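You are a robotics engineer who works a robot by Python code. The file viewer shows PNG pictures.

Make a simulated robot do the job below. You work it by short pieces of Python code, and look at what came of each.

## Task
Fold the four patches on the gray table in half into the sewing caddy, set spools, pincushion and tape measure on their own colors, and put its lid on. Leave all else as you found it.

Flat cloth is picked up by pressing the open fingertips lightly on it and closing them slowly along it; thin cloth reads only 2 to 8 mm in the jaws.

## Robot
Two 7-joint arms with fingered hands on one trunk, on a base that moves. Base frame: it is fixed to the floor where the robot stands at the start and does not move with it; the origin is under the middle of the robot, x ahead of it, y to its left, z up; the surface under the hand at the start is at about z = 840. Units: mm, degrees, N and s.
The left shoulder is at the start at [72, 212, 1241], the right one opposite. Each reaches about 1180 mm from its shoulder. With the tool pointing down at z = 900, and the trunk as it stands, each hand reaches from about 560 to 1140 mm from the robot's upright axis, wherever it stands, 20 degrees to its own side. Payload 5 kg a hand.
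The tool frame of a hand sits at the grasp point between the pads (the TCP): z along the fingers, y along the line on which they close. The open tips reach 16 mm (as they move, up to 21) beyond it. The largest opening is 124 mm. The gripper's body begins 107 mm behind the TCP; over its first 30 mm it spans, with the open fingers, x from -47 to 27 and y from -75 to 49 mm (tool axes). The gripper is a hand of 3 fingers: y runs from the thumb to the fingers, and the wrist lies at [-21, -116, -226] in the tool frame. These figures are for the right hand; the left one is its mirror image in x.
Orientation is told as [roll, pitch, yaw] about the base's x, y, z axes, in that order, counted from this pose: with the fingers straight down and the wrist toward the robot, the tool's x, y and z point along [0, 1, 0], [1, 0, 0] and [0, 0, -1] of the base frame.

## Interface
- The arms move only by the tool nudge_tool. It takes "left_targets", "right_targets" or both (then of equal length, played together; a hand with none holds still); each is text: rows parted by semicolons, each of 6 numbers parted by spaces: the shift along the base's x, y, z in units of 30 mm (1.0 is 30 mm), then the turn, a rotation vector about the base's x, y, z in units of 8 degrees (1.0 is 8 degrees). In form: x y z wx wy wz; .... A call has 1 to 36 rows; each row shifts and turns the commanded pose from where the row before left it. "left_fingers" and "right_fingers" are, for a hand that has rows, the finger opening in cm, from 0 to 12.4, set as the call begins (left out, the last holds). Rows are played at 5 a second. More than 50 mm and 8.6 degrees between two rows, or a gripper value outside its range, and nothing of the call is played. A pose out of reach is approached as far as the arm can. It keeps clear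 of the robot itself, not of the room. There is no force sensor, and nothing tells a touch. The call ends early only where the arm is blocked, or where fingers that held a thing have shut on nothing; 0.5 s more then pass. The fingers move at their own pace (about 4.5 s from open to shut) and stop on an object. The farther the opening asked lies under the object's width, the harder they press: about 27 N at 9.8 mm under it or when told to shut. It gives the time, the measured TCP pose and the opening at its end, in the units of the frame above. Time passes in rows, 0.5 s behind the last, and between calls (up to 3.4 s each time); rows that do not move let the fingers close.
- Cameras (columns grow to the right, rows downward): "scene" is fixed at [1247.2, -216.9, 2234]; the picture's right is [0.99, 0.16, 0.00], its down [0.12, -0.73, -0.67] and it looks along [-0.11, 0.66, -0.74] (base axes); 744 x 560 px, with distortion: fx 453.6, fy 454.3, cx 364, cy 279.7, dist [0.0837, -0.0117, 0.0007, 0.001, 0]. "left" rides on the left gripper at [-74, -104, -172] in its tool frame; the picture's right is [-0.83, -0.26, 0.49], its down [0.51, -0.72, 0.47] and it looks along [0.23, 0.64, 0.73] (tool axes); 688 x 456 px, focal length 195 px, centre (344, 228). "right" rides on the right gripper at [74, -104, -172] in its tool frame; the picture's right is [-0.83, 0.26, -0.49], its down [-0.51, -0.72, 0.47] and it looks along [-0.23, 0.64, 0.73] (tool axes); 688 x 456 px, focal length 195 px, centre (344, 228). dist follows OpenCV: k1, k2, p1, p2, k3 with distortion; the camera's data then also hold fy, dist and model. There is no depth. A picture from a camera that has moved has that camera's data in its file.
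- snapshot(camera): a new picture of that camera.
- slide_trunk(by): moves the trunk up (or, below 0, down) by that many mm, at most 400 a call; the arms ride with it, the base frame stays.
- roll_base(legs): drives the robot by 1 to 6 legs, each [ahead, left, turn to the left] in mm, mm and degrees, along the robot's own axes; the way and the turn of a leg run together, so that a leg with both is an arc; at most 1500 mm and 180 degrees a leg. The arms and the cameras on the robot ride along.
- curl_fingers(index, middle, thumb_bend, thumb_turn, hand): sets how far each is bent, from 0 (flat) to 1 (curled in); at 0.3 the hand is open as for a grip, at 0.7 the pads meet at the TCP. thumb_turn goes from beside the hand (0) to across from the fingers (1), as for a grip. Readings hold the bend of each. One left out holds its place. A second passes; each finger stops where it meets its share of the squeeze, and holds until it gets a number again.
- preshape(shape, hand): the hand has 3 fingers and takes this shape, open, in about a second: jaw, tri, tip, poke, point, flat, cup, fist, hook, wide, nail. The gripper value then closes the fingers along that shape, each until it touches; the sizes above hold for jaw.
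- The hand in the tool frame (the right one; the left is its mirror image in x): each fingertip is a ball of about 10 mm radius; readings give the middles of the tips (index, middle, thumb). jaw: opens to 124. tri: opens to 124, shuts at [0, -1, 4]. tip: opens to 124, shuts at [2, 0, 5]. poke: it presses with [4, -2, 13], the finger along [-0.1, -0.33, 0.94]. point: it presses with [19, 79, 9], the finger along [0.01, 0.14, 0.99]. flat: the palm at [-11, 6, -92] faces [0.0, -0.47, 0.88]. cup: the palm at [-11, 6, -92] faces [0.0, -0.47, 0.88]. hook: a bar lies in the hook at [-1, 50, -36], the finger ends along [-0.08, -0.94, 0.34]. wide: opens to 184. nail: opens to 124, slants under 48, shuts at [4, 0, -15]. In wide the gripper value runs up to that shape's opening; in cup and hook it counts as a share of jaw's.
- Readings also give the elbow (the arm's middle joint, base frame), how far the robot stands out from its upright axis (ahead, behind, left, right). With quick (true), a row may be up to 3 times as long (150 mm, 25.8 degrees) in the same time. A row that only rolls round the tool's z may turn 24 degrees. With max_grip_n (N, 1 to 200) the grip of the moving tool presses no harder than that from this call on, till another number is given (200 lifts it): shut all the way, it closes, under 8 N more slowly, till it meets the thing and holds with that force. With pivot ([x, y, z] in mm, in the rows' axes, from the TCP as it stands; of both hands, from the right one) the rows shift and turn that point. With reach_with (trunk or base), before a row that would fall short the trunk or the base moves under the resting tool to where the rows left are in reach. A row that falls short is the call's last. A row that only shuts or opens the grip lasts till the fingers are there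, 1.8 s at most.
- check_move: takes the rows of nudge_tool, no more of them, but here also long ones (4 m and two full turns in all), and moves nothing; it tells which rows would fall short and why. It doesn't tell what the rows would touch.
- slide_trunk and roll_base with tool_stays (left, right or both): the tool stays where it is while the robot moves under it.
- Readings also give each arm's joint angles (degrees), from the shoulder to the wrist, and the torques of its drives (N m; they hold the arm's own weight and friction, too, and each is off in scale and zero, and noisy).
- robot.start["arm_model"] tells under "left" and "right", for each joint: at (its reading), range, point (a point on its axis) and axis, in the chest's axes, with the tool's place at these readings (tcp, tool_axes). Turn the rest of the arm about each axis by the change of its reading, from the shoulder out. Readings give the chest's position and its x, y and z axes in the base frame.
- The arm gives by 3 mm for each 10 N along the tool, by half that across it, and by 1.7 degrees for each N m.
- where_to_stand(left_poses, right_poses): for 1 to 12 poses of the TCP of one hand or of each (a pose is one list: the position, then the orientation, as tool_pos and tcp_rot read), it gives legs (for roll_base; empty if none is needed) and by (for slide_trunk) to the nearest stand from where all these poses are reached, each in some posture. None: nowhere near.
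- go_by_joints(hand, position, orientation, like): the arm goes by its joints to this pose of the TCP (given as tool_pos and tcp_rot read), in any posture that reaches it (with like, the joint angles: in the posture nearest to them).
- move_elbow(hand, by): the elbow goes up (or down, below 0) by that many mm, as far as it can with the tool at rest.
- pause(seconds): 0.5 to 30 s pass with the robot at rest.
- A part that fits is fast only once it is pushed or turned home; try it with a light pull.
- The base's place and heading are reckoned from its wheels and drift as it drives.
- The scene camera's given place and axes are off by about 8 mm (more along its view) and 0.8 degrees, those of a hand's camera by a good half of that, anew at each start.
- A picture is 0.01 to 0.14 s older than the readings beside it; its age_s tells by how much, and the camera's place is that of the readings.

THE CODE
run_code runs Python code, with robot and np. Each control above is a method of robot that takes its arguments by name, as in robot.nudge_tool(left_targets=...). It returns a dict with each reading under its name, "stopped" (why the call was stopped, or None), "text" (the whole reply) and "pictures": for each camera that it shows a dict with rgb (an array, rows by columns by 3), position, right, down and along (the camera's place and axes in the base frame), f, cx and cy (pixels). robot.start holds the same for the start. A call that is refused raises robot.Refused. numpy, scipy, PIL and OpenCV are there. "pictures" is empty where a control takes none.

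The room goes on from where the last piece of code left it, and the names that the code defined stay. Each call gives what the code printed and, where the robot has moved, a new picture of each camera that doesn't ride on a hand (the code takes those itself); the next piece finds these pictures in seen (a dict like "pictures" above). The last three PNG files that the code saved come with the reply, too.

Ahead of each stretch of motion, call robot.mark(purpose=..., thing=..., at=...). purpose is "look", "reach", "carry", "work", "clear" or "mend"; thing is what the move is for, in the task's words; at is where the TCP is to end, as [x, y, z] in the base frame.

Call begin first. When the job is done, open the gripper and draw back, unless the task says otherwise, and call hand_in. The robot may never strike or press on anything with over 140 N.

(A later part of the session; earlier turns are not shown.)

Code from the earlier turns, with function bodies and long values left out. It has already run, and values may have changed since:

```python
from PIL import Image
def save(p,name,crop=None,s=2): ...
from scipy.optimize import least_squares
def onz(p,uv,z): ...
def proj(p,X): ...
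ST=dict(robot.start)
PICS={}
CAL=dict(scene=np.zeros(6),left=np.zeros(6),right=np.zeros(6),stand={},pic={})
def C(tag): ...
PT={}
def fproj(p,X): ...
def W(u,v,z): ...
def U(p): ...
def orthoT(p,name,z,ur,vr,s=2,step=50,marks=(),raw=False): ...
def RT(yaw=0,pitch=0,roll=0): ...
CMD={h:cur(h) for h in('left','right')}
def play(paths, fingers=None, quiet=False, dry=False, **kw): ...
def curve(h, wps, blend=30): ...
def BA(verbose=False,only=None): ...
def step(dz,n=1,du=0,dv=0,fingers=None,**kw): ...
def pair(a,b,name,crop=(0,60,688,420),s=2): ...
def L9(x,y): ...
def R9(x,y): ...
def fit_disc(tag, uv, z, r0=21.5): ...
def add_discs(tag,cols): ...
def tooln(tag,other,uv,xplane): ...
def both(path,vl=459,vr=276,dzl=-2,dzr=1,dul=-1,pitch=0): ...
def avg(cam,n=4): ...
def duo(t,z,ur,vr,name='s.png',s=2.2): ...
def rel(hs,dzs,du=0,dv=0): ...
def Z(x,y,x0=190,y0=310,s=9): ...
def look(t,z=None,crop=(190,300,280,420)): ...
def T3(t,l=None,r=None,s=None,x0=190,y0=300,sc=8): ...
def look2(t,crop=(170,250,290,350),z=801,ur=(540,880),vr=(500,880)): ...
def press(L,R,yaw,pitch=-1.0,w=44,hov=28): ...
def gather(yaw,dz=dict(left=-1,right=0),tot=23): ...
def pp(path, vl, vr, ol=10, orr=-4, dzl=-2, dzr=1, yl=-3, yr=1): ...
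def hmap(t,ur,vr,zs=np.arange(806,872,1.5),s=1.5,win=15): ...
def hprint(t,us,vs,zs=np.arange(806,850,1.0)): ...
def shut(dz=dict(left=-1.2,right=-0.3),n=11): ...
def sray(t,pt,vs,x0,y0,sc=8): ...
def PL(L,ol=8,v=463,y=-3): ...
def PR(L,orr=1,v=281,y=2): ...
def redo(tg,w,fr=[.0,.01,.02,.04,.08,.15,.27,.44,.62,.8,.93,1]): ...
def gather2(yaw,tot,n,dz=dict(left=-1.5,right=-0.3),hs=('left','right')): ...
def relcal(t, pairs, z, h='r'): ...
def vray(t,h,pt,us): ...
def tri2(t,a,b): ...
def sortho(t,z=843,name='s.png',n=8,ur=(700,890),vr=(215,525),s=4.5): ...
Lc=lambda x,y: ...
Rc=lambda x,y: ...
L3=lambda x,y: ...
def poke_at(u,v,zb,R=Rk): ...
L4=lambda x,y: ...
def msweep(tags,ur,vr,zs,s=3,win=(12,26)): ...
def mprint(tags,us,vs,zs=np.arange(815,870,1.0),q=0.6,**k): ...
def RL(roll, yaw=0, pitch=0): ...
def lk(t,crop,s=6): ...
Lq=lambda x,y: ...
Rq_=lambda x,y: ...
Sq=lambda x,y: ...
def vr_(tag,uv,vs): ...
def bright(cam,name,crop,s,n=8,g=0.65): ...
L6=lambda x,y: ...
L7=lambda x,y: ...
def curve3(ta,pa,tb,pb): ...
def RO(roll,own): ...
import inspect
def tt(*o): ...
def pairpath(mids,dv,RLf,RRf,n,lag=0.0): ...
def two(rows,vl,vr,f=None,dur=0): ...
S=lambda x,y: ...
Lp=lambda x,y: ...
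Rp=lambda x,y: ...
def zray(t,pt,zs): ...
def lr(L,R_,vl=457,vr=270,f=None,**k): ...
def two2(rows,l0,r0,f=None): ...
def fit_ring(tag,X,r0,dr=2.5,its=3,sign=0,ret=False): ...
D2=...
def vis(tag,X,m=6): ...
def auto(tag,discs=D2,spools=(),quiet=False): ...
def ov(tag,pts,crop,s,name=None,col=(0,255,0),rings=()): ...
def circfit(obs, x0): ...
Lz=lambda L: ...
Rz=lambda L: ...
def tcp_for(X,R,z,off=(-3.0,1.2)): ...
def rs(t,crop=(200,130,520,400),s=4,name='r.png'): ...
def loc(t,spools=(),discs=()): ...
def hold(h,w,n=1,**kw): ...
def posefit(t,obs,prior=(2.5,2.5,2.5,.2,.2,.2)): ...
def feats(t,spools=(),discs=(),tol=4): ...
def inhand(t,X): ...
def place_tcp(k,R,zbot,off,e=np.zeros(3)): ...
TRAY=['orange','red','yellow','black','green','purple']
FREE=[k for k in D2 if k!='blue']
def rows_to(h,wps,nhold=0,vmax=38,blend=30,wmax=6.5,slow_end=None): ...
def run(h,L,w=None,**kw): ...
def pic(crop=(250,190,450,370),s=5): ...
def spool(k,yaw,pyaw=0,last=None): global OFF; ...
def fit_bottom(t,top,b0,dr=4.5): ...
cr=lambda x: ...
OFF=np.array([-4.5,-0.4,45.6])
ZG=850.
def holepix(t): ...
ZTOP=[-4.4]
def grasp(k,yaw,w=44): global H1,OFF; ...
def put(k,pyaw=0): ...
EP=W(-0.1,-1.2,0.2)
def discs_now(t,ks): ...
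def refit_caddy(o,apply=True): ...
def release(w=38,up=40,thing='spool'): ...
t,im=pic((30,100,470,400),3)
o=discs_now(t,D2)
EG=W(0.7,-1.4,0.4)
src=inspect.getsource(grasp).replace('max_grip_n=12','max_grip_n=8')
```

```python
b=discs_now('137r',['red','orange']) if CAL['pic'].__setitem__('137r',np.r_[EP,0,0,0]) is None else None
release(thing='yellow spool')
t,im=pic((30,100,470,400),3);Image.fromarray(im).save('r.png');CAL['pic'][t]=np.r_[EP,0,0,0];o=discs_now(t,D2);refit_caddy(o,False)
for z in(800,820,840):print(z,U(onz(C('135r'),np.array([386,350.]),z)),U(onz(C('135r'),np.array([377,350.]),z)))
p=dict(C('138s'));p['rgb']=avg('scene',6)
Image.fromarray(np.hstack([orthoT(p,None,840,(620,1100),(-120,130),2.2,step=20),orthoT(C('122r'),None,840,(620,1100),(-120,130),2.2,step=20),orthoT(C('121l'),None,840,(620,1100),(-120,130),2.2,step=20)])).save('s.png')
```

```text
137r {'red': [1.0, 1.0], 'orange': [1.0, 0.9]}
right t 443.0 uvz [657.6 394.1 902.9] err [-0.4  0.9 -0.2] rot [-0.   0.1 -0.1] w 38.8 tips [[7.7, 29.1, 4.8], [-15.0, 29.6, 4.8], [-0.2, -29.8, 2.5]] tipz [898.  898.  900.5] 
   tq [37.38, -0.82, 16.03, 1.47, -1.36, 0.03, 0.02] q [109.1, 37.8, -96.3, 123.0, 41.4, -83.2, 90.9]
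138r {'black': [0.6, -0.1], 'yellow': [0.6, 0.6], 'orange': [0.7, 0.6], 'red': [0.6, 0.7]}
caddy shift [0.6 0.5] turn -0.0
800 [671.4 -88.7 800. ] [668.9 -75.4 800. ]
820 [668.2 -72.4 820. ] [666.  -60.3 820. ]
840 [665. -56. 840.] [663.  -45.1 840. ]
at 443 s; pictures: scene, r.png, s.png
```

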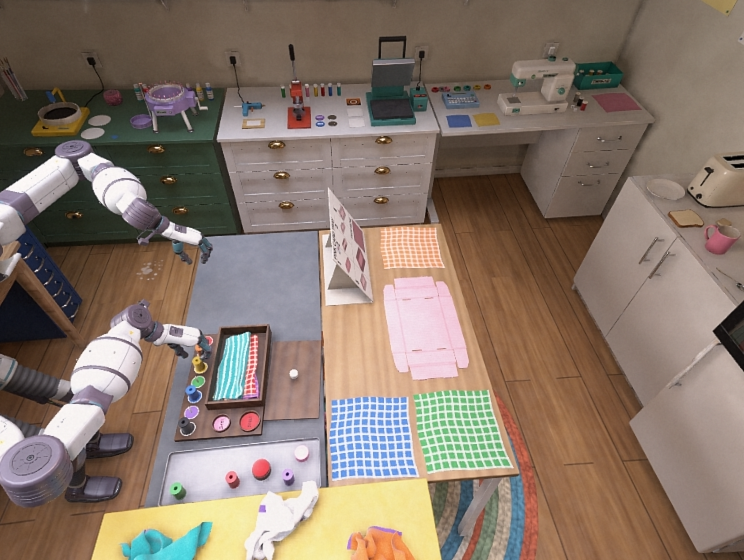

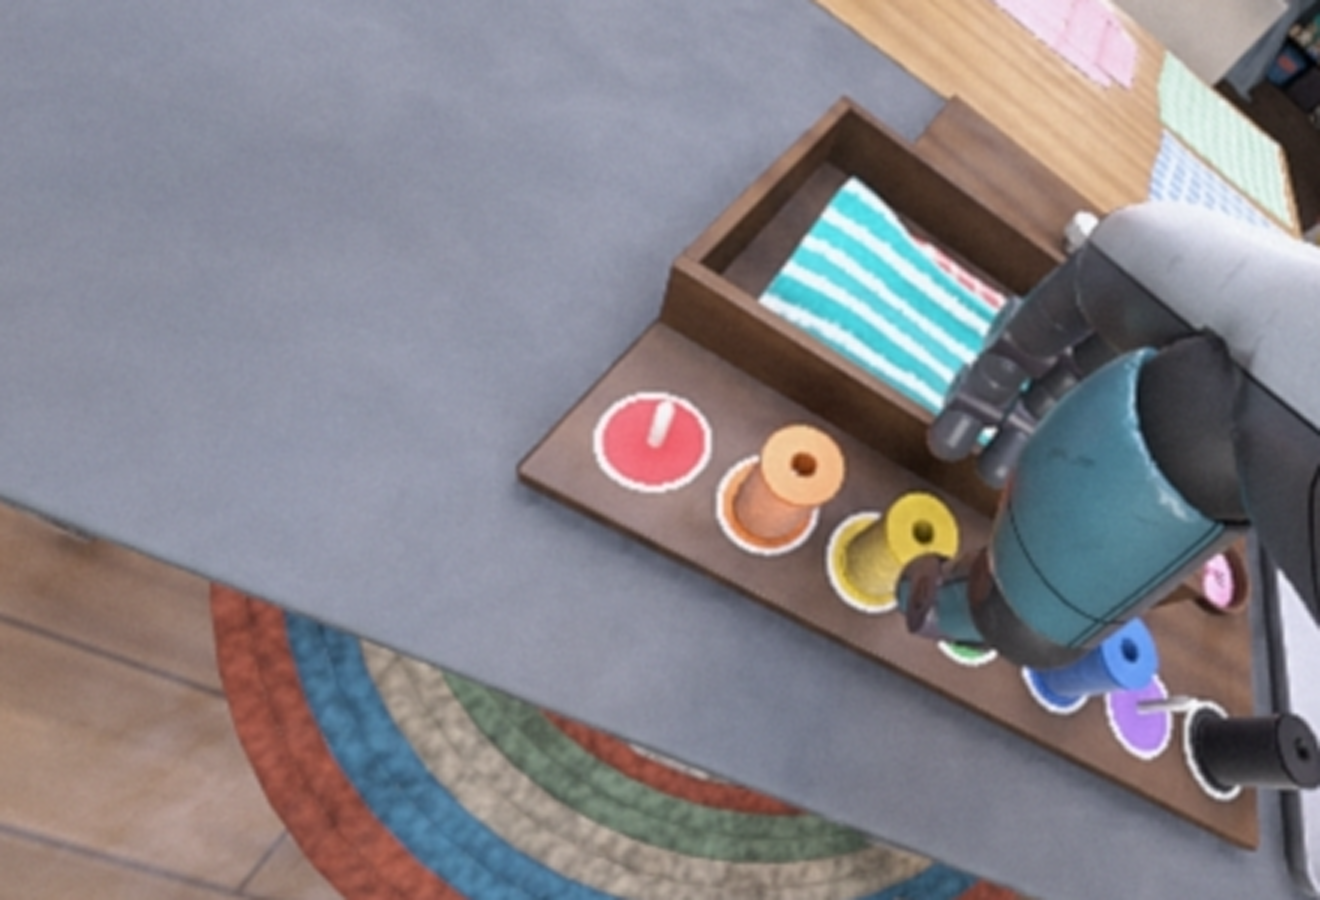

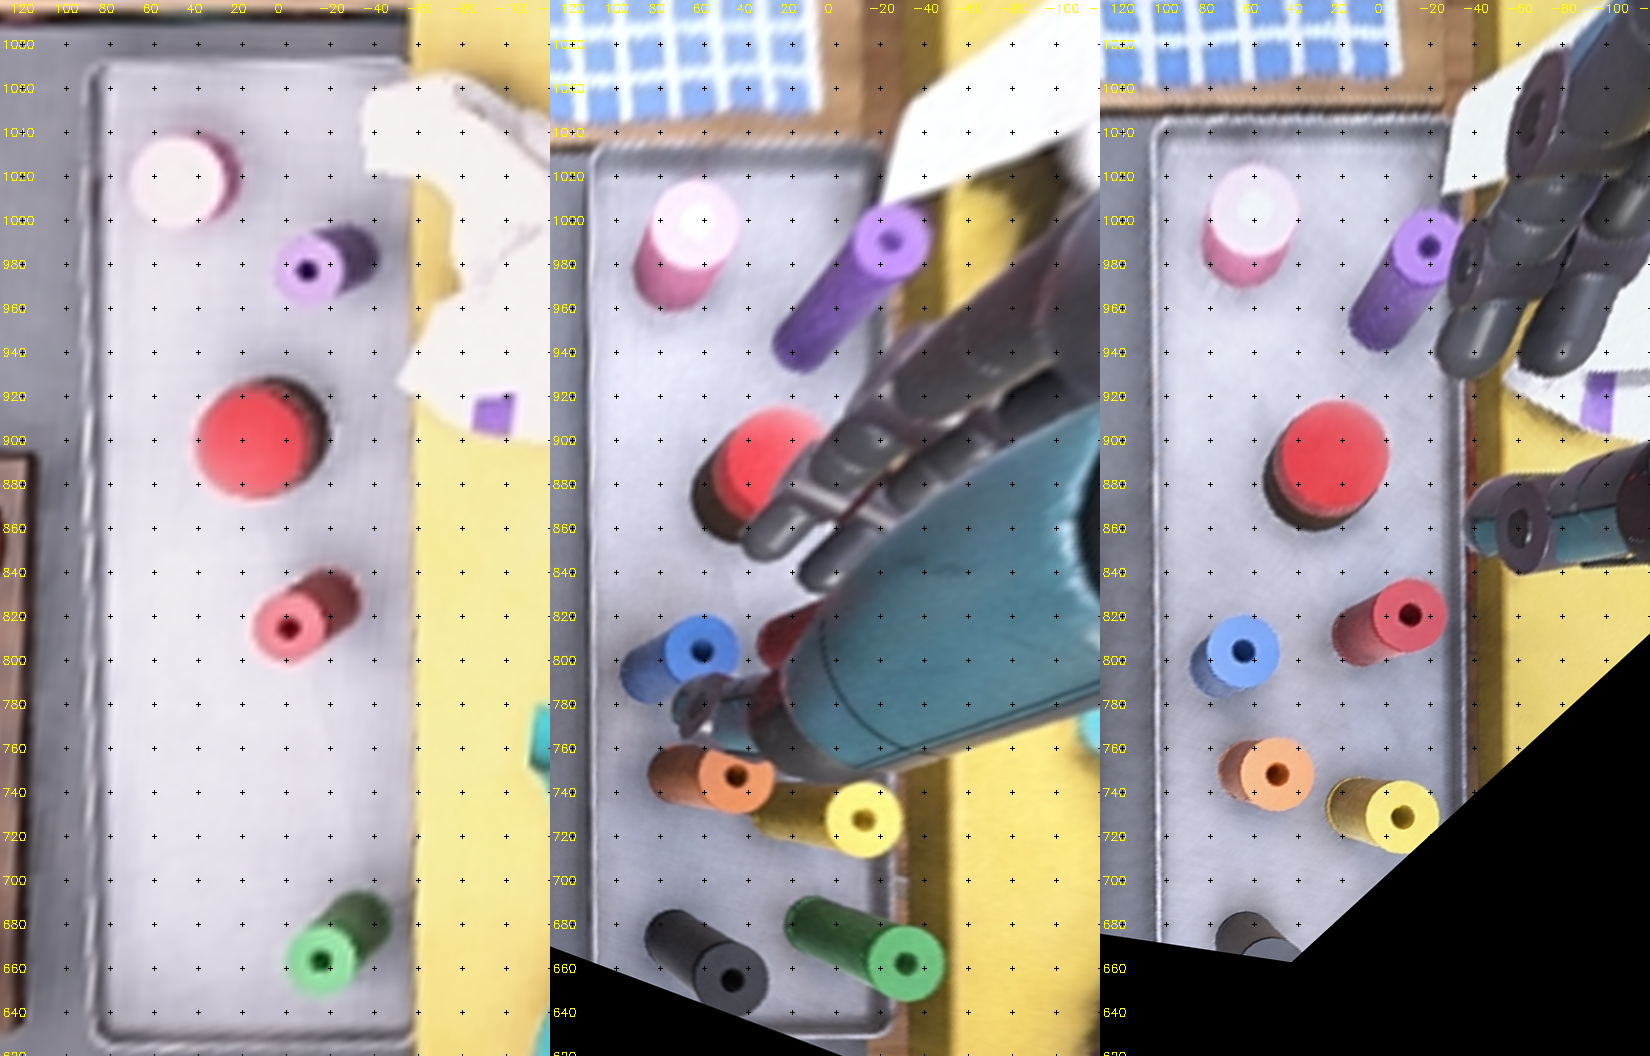

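```python
EP=W(-0.6,-1.4,0.2)
grasp('green',10);print(put('green'))
```

```text
right t 446.8 uvz [665.1 -14.9 850. ] err [0.2 0.5 0. ] rot [ 0.2  0.1 -0.3] w 43.8 tips [[7.5, 31.6, 4.8], [-15.0, 31.4, 4.6], [0.2, -33.8, 3.1]] tipz [845.2 845.3 846.9] 
   tq [23.6, 3.33, 17.54, 1.25, -0.52, 1.0, -0.01] q [109.4, 81.2, -102.7, 114.2, 56.9, -40.1, 39.0]
139r ['green']
139r n 1 pose err [ 0.6 -2.3  0.4] [ 0. -0. -0.] rms 0.04
map [-3.4  2.  48.1] hole (array([-3.1,  2. , -1.9]), 4.9, 0.09) bottom (array([-3.8,  2. , 48.1]), 0.09)
right t 448.5 uvz [665.1 -14.7 850.2] err [0.2 0.7 0.2] rot [ 0.2  0.1 -0.3] w 22.4 tips [[8.2, 18.2, 5.1], [-15.7, 20.2, 4.8], [0.2, -25.2, 3.4]] tipz [845.1 845.3 846.8] 
   tq [22.99, 3.57, 16.58, 0.98, -0.47, 0.89, 0.02] q [109.4, 81.2, -102.7, 114.2, 56.9, -40.1, 39.1]
after: hole (array([-5.1, -0.2, -1.9]), 4.9, 0.1) bottom (array([-6.4, -1. , 48.1]), 0.14)
OFF [-5.7 -1.  48.1]
right t 453.0 uvz [661.4 340.  862.7] err [-0.3  0.3  0.3] rot [0.3 0.2 0.2] w 21.7 tips [[8.8, 16.3, 5.4], [-15.7, 20.2, 4.8], [-0.6, -25.0, 4.3]] tipz [857.3 857.8 858.4] 
   tq [34.65, -0.74, 15.69, 2.27, -1.31, 0.12, 0.06] q [107.5, 44.2, -99.6, 123.3, 37.5, -76.8, 89.0]
141r ['purpleD', 'redD']
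141r n 2 pose err [-0.8 -1.6 -0. ] [-0.  0. -0.] rms 0.01
hole on peg (array([-5.2, -0.1, -1.9]), 5.0, 0.06)
0.1414213562373099
at 453 s; pictures: scene, l.png, r.png
```

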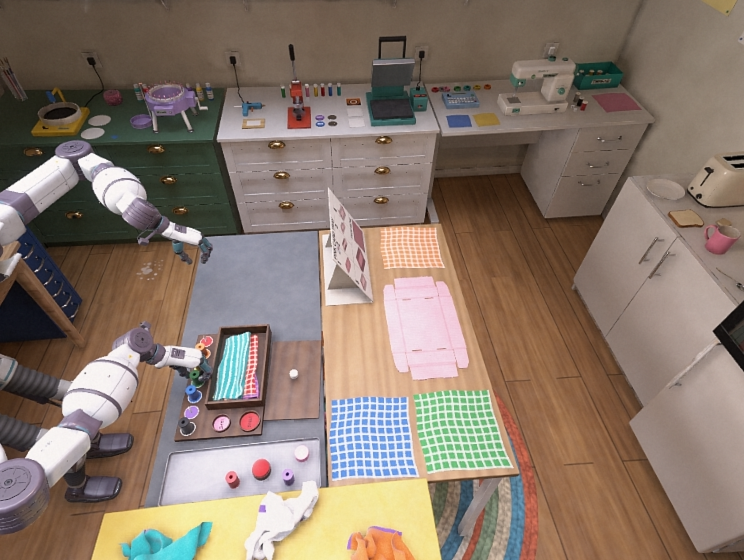

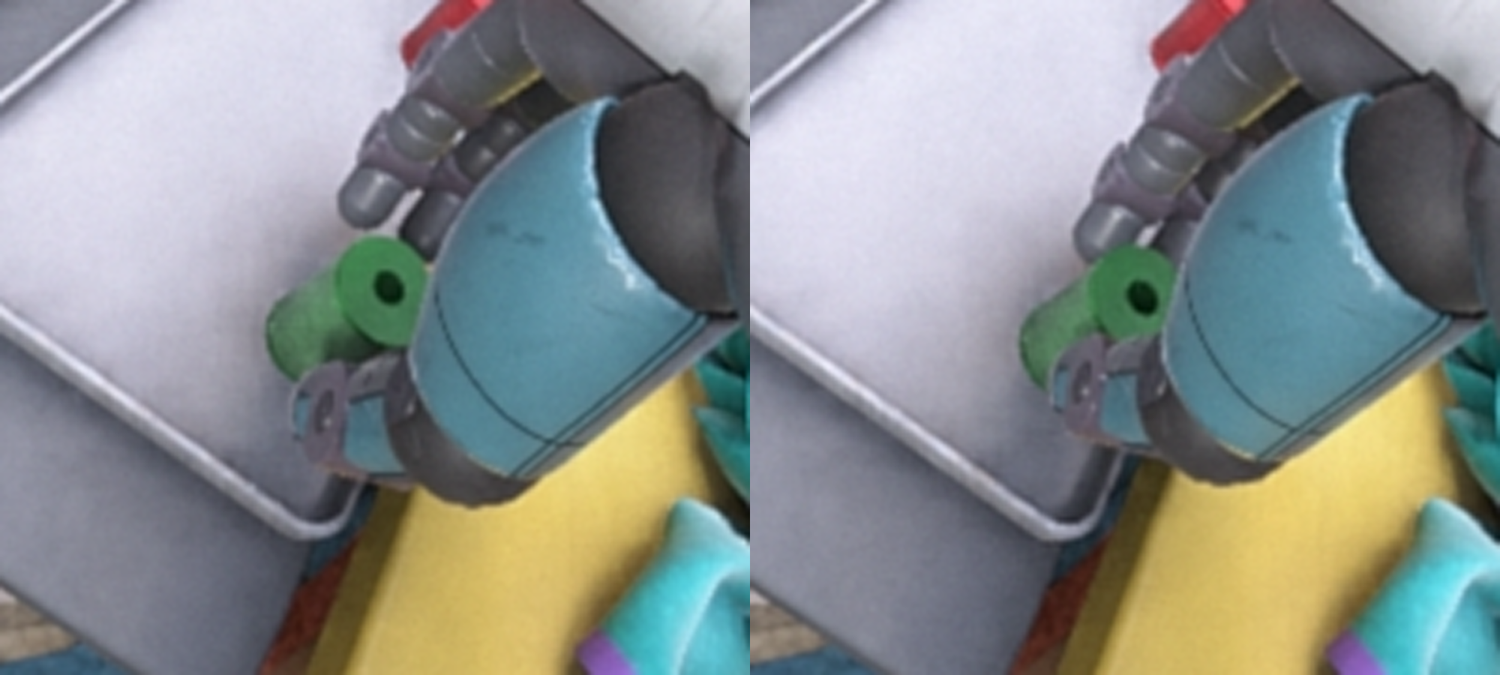

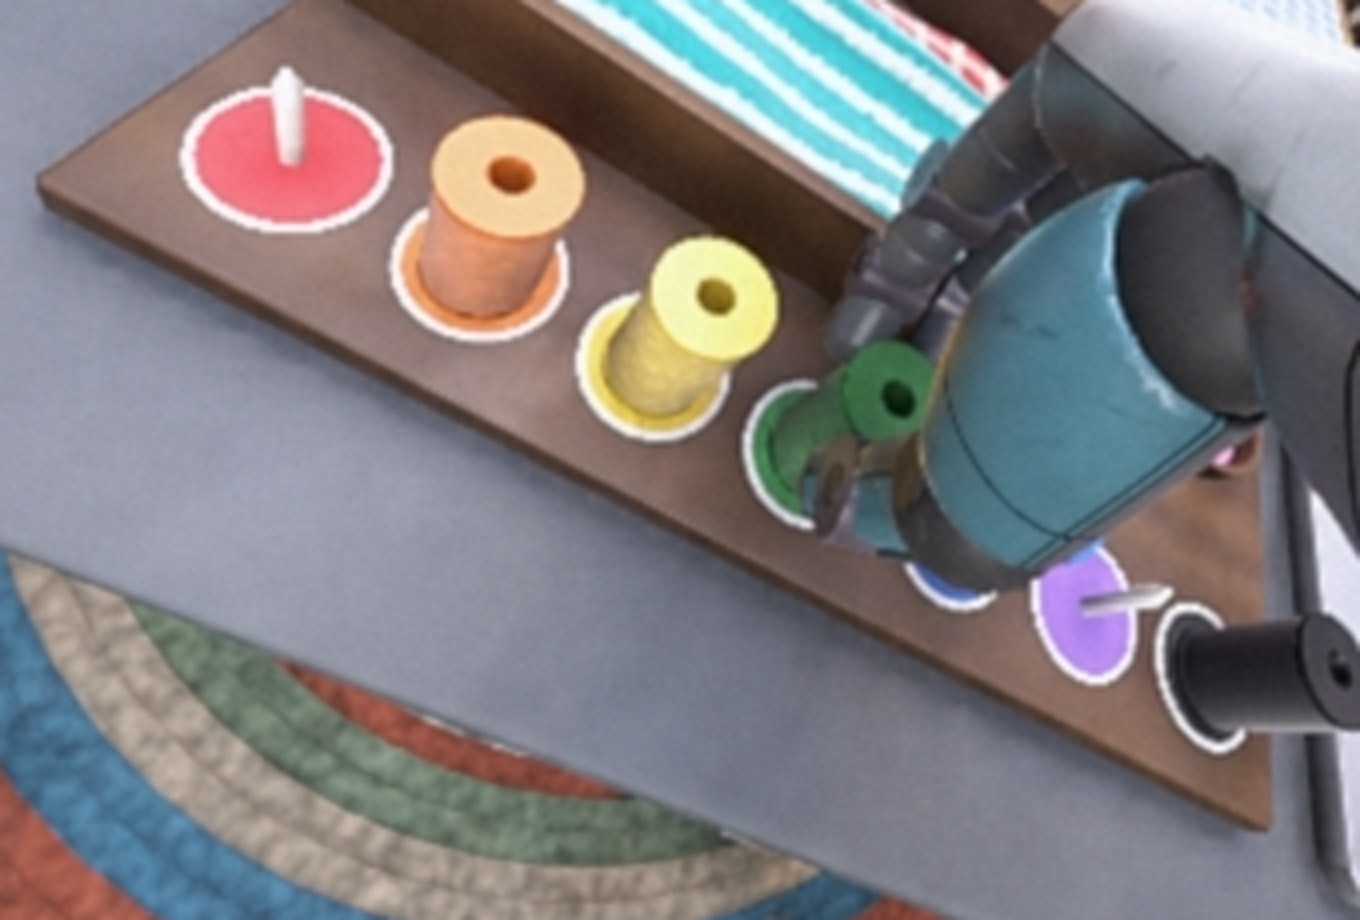

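```python
def rel_check(thing):
    release(thing=thing)
    t,im=pic((30,100,470,400),3);CAL['pic'][t]=np.r_[EP,0,0,0];o=discs_now(t,D2)
    if len(o)>1 and max(np.linalg.norm(o[k]-PT[k+'D']) for k in o)>2.2: Image.fromarray(im).save('r.png');raise RuntimeError('caddy moved')
rel_check('green spool');EG=W(0.4,-0.6,0.5)
grasp('red',0);print(put('red',5))
```

```text
right t 454.9 uvz [659.1 340.2 902.6] err [-0.1  0.6  0.2] rot [0.3 0.1 0.2] w 35.7 tips [[9.1, 28.6, 5.4], [-14.8, 28.2, 5.5], [0.5, -29.5, 4.0]] tipz [897.2 897.  898.6] 
   tq [34.76, -0.95, 15.53, 1.29, -1.21, -0.02, 0.0] q [110.3, 44.9, -97.7, 125.2, 41.4, -78.9, 87.9]
142r {'black': [-0.1, -0.2], 'green': [-0.0, 0.1], 'yellow': [0.0, 0.1], 'orange': [0.0, 0.1], 'red': [0.1, 0.1]}
right t 458.5 uvz [815.6  -0.2 849.6] err [-0.1  0.7 -0.4] rot [-0.1 -0.  -0.2] w 40.9 tips [[8.0, 32.2, 5.3], [-14.3, 32.1, 4.8], [0.3, -33.2, 4.3]] tipz [844.3 844.8 845.3] 
   tq [34.05, 2.4, 17.45, -0.17, -0.67, 0.98, 0.06] q [109.4, 64.3, -99.6, 95.0, 57.8, -44.7, 46.8]
143r ['red']
143r n 1 pose err [ 0.2 -1.1  0.3] [ 0. -0. -0.] rms 0.02
map [-3.6  2.3 47.8] hole (array([-3.7,  2.3, -2.2]), 4.8, 0.07) bottom (array([-4.1,  2.3, 47.8]), 0.13)
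right t 459.9 uvz [815.5  -0.3 849.8] err [-0.3  0.5 -0.2] rot [-0.1 -0.  -0.2] w 21.3 tips [[7.8, 20.0, 5.1], [-15.0, 21.2, 5.3], [-0.7, -23.0, 4.7]] tipz [844.7 844.5 845.1] 
   tq [34.64, 1.64, 17.79, -0.23, -0.67, 0.99, -0.05] q [109.4, 64.4, -99.6, 95.0, 57.8, -44.7, 46.8]
after: hole (array([-4.1,  2.1, -2.2]), 4.9, 0.07) bottom (array([-4.9,  1.1, 47.8]), 0.23)
OFF [-4.5  1.1 47.8]
right t 465.1 uvz [663.5 502.2 862.8] err [0.5 0.3 0.7] rot [ 0.2 -0.  -0.1] w 18.2 tips [[8.3, 19.3, 6.3], [-16.1, 19.8, 4.9], [-0.7, -23.0, 4.7]] tipz [856.6 857.9 858.1] 
   tq [39.02, -1.34, 16.08, 1.6, -1.42, -0.01, 0.0] q [108.2, 24.7, -100.0, 114.2, 39.3, -80.6, 93.0]
145r []
hole on peg (array([-3.7,  1.6, -2.2]), 4.8, 0.09)
0.6403124237432846
at 465 s; pictures: scene, l.png, r.png
```

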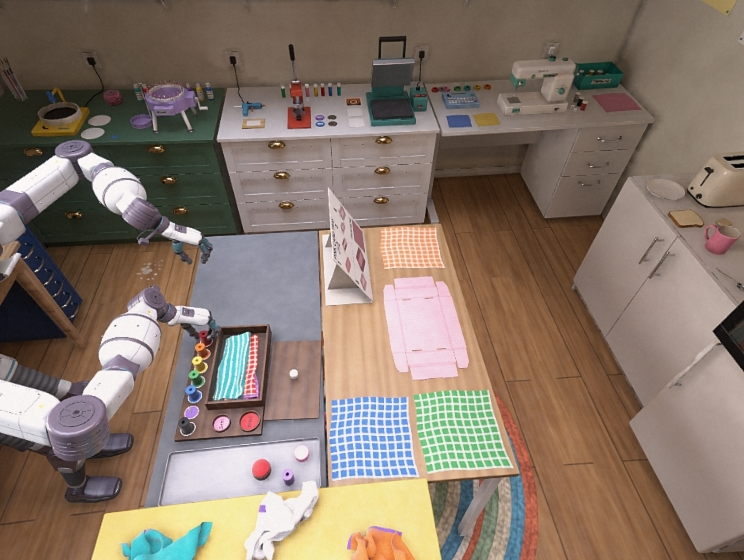

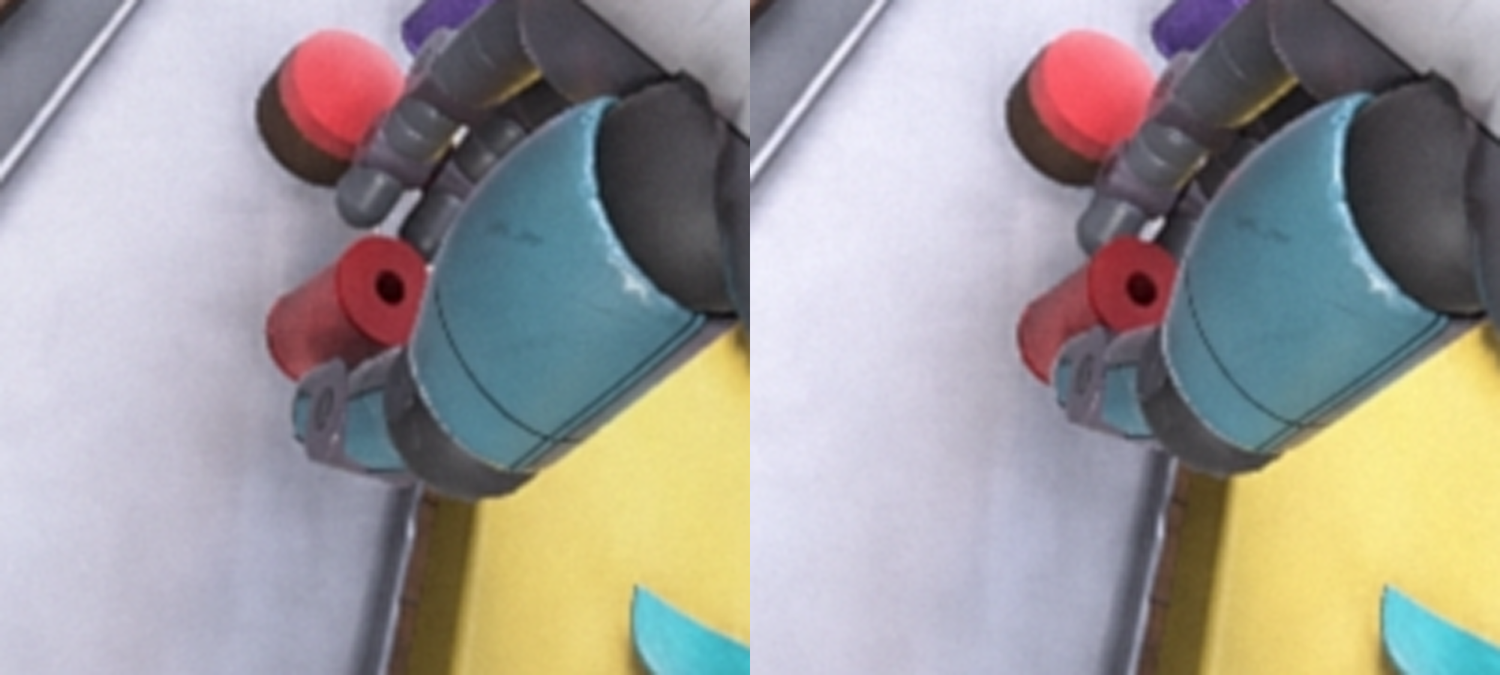

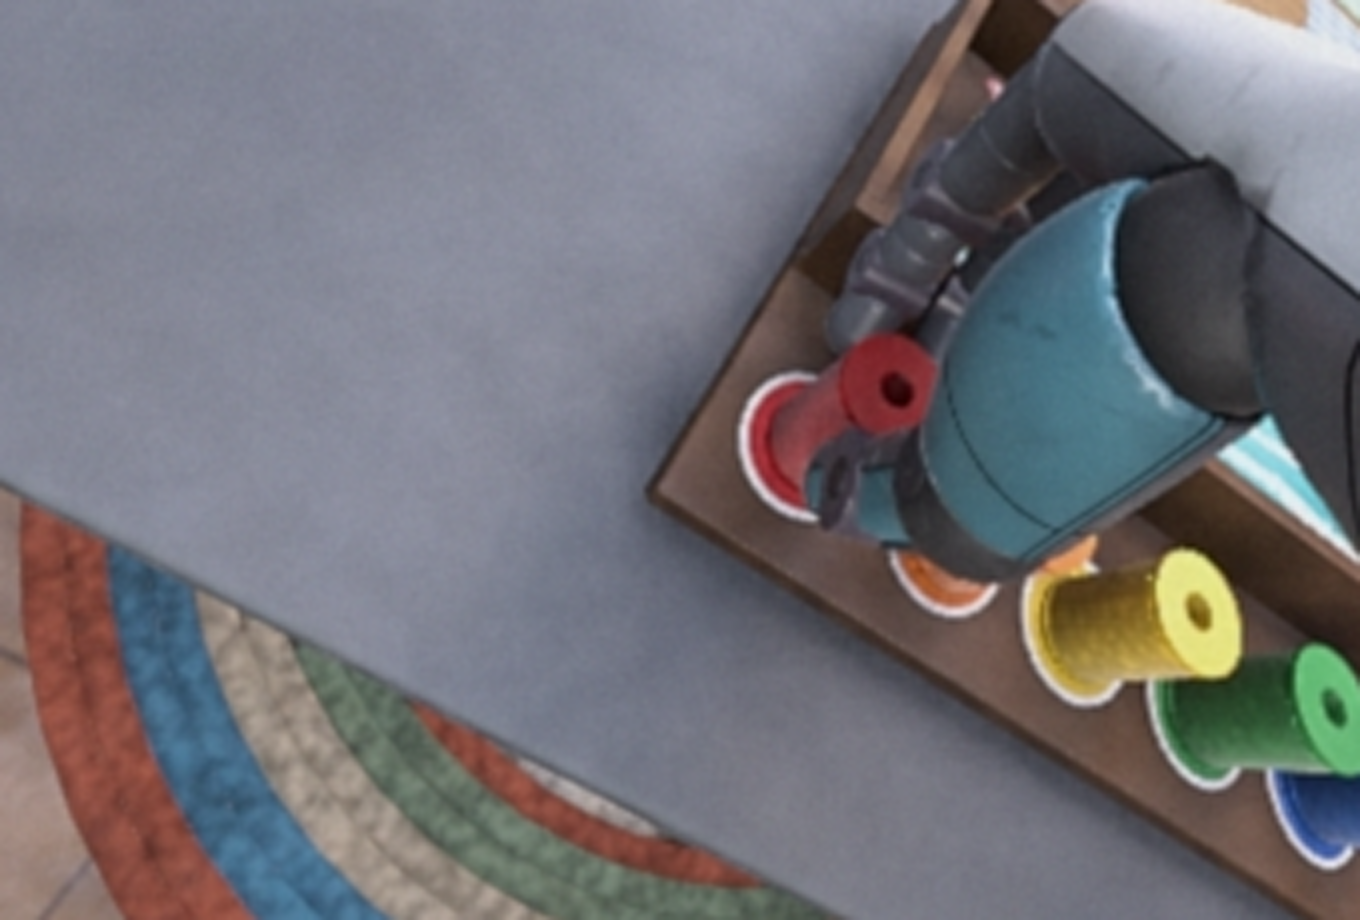

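```python
rel_check('red spool')
grasp('purple',24);print(put('purple'))
```

```text
right t 466.9 uvz [660.1 502.9 902.1] err [-0.4  1.  -0. ] rot [ 0.2 -0.  -0.1] w 38.8 tips [[8.2, 28.0, 5.0], [-15.8, 28.9, 4.6], [-0.4, -30.3, 2.3]] tipz [897.2 897.5 899.7] 
   tq [39.45, -1.09, 16.89, 0.7, -1.33, 0.04, -0.04] q [111.1, 25.1, -97.9, 116.2, 42.9, -82.9, 92.3]
146r {'red': [0.4, 1.2]}
right t 471.6 uvz [975.8  -9.3 850. ] err [0.8 0.9 0. ] rot [0.  0.1 0.2] w 43.0 tips [[9.2, 30.8, 5.3], [-15.7, 32.2, 5.6], [0.3, -33.2, 2.9]] tipz [844.7 844.3 847.2] 
   tq [46.32, 4.53, 14.16, 0.08, 0.38, 1.08, 0.07] q [104.9, 44.1, -88.5, 52.1, 100.9, -44.0, -22.5]
147r ['purple']
147r n 1 pose err [-0.8 -2.3 -0.1] [ 0.  0. -0.] rms 0.03
map [-3.1  2.8 47.7] hole (array([-2.9,  2.8, -2.3]), 4.9, 0.11) bottom (array([-3.2,  2.5, 47.7]), 0.1)
right t 473.7 uvz [975.6  -9.7 850.1] err [0.6 0.5 0.1] rot [-0.1  0.1  0.1] w 22.8 tips [[8.0, 17.7, 4.4], [-15.2, 17.4, 5.1], [-0.1, -26.1, 3.1]] tipz [845.7 845.  847. ] 
   tq [45.45, 3.24, 13.62, -1.13, 0.47, 1.04, -0.04] q [104.9, 44.1, -88.5, 52.1, 100.9, -43.9, -22.4]
after: hole (array([-3.7, -0.6, -2.3]), 4.9, 0.09) bottom (array([-5.2, -1.1, 47.7]), 0.19)
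OFF [-4.9 -0.8 47.7]
right t 478.4 uvz [659.2 230.3 862. ] err [ 0.3  0.7 -0. ] rot [ 0.2  0.3 -0. ] w 21.7 tips [[9.0, 17.8, 5.1], [-16.2, 17.1, 5.2], [0.2, -25.7, 3.8]] tipz [856.9 856.7 858.3] 
   tq [31.56, 0.69, 15.19, 1.8, -1.06, 0.37, 0.04] q [109.6, 57.7, -102.5, 125.6, 38.0, -67.7, 82.1]
149r []
hole on peg (array([-3.7, -0.5, -2.3]), 5.0, 0.08)
0.09999999999999998
at 478 s; pictures: scene, l.png, r.png
```

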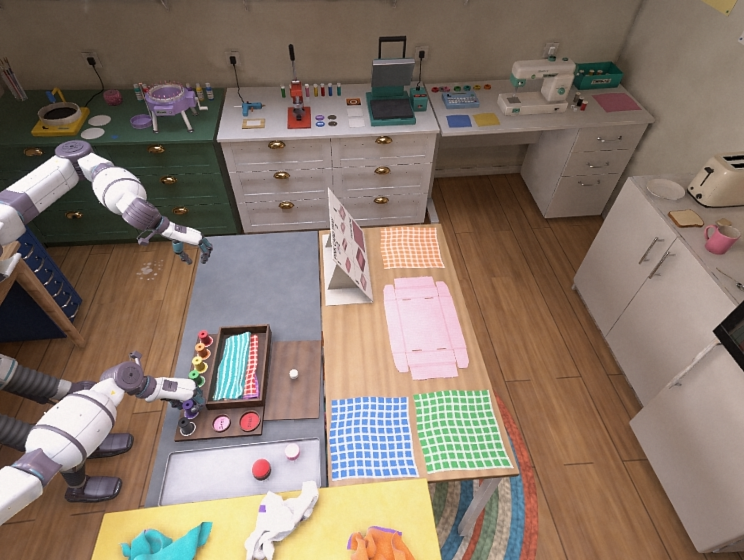

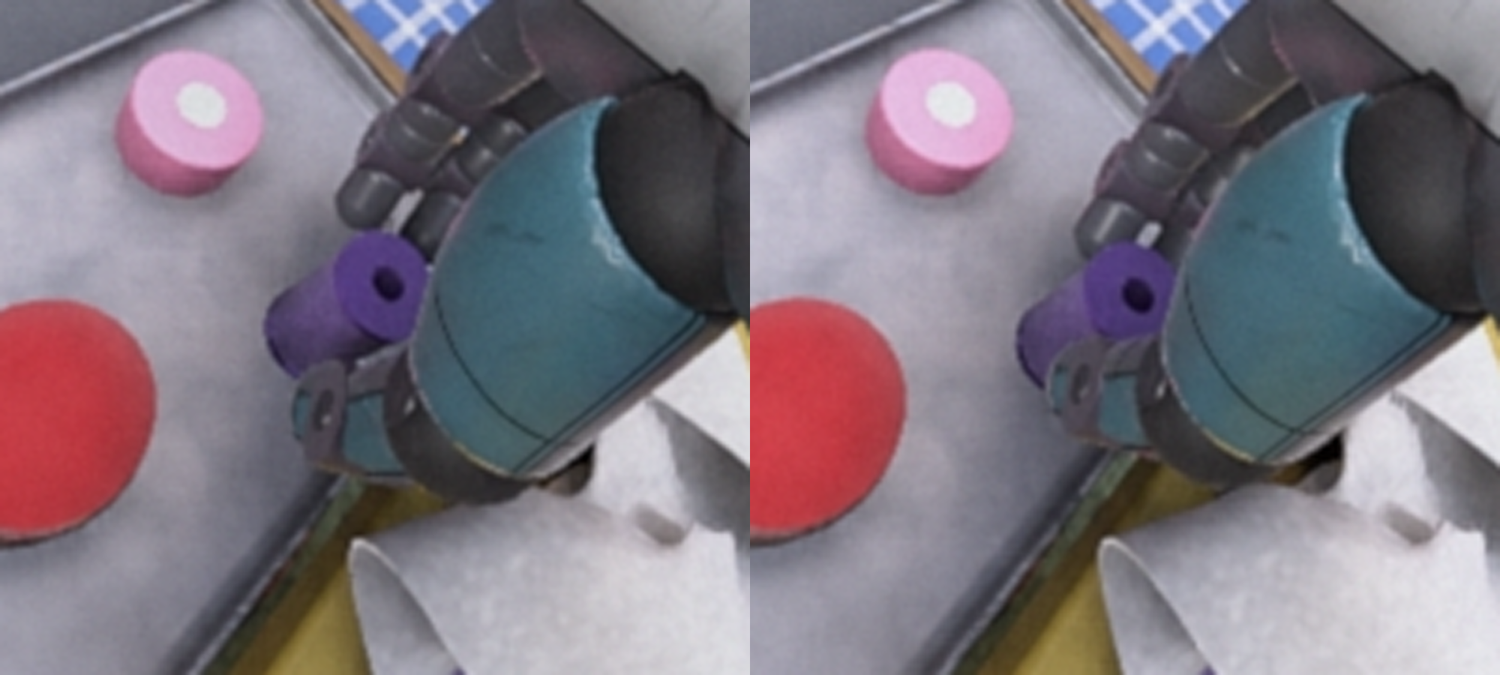

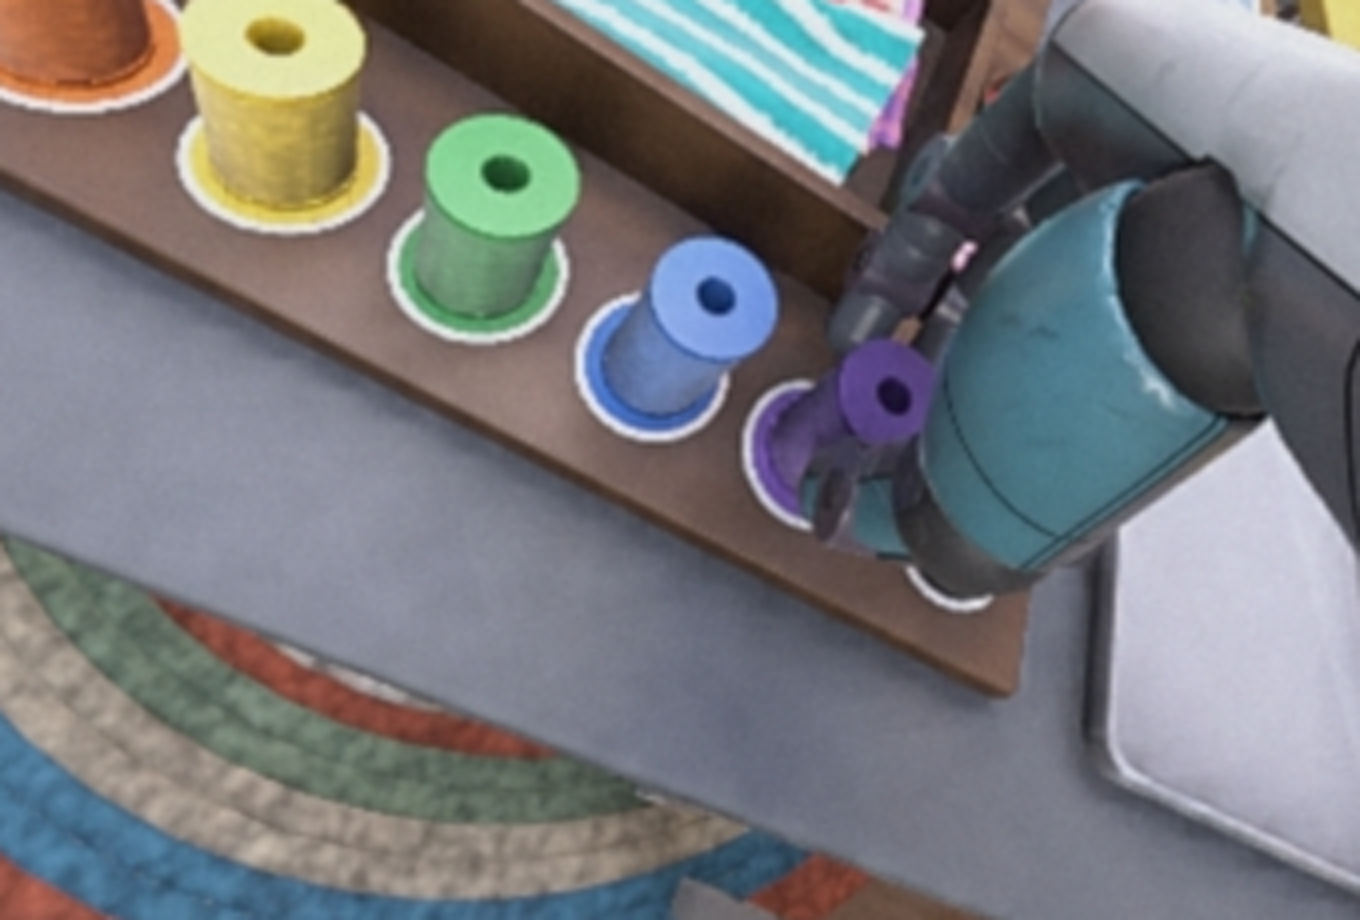

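```python
cr=lambda x:np.asarray(x)[420:510,235:335]
save(np.hstack([cr(PICS[t+'s']['rgb']) for t in['146','147','148','149']]),'s.png',None,4)
save(avg('scene',6),'r.png',(160,320,340,520),6)
```

```text
at 478 s; pictures: s.png, r.png
```

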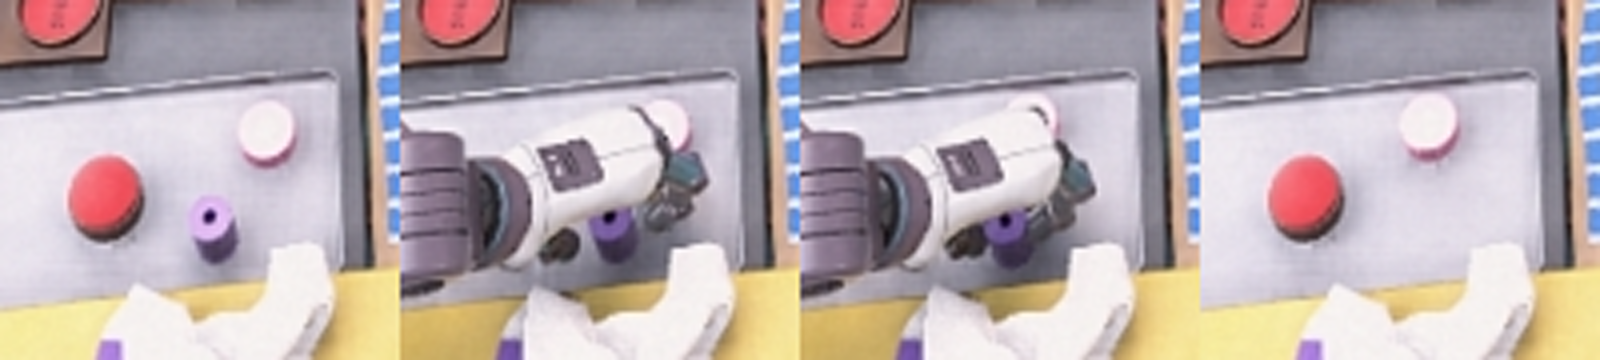

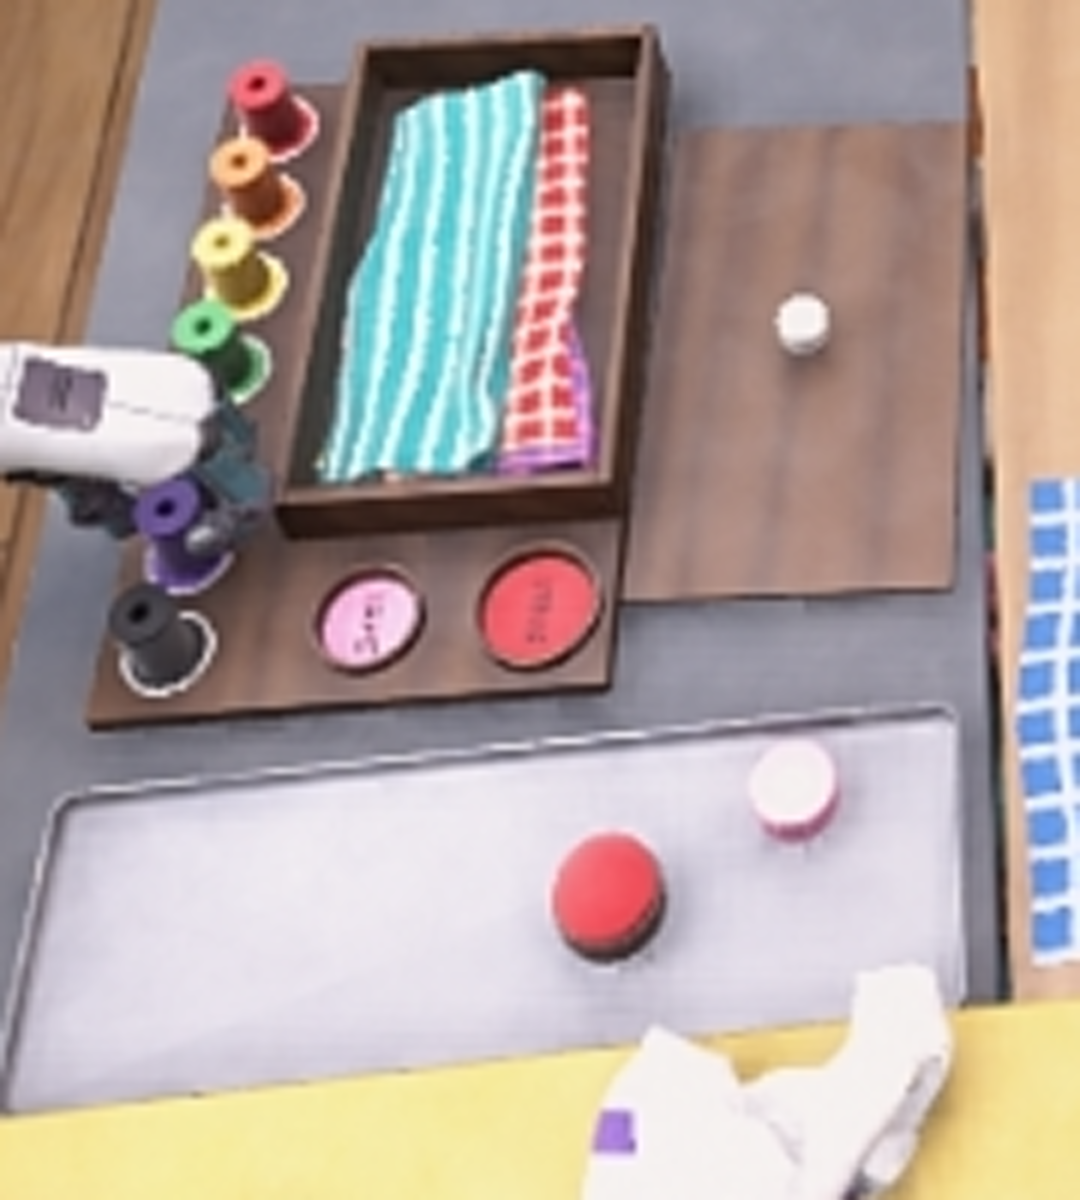

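```python
for t in['147r','148r']:
    print(t,[np.round(U(onz(C(t),Z(200,105,250,190,3.75),z)),1) for z in(818,822,826,830)])
print('scene now',[np.round(U(onz(C('149s'),Z(793,783,160,320,6),z)),1) for z in(818,822,826,830)])
print('scene before',[np.round(U(onz(C('146s'),Z(267,129,235,420,4),z)),1) for z in(818,822,826,830)])
print('121l',[np.round(U(onz(C('121l'),Z(228,235,380,140,5),z)),1) for z in(818,822,826,830)])
a=ov('148r',[],(190,180,340,350),6);b=ov('143r',[],(290,130,440,300),6)
Image.fromarray(np.hstack([a,b])).save('r.png')
```

```text
147r [array([992.5,  67.1, 818. ]), array([989.7,  66. , 822. ]), array([986.8,  64.9, 826. ]), array([984. ,  63.8, 830. ])]
148r [array([992.3,  66.7, 818. ]), array([989.5,  65.6, 822. ]), array([986.6,  64.5, 826. ]), array([983.8,  63.4, 830. ])]
scene now [array([986.7,  66.4, 818. ]), array([987.1,  64.8, 822. ]), array([987.6,  63.2, 826. ]), array([988.1,  61.5, 830. ])]
scene before [array([1016.2,   58.2,  818. ]), array([1016.6,   56.6,  822. ]), array([1017.,   55.,  826.]), array([1017.4,   53.4,  830. ])]
121l [array([1020.3,   53. ,  818. ]), array([1017.1,   54. ,  822. ]), array([1013.9,   55. ,  826. ]), array([1010.7,   56.1,  830. ])]
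at 478 s; pictures: r.png
```

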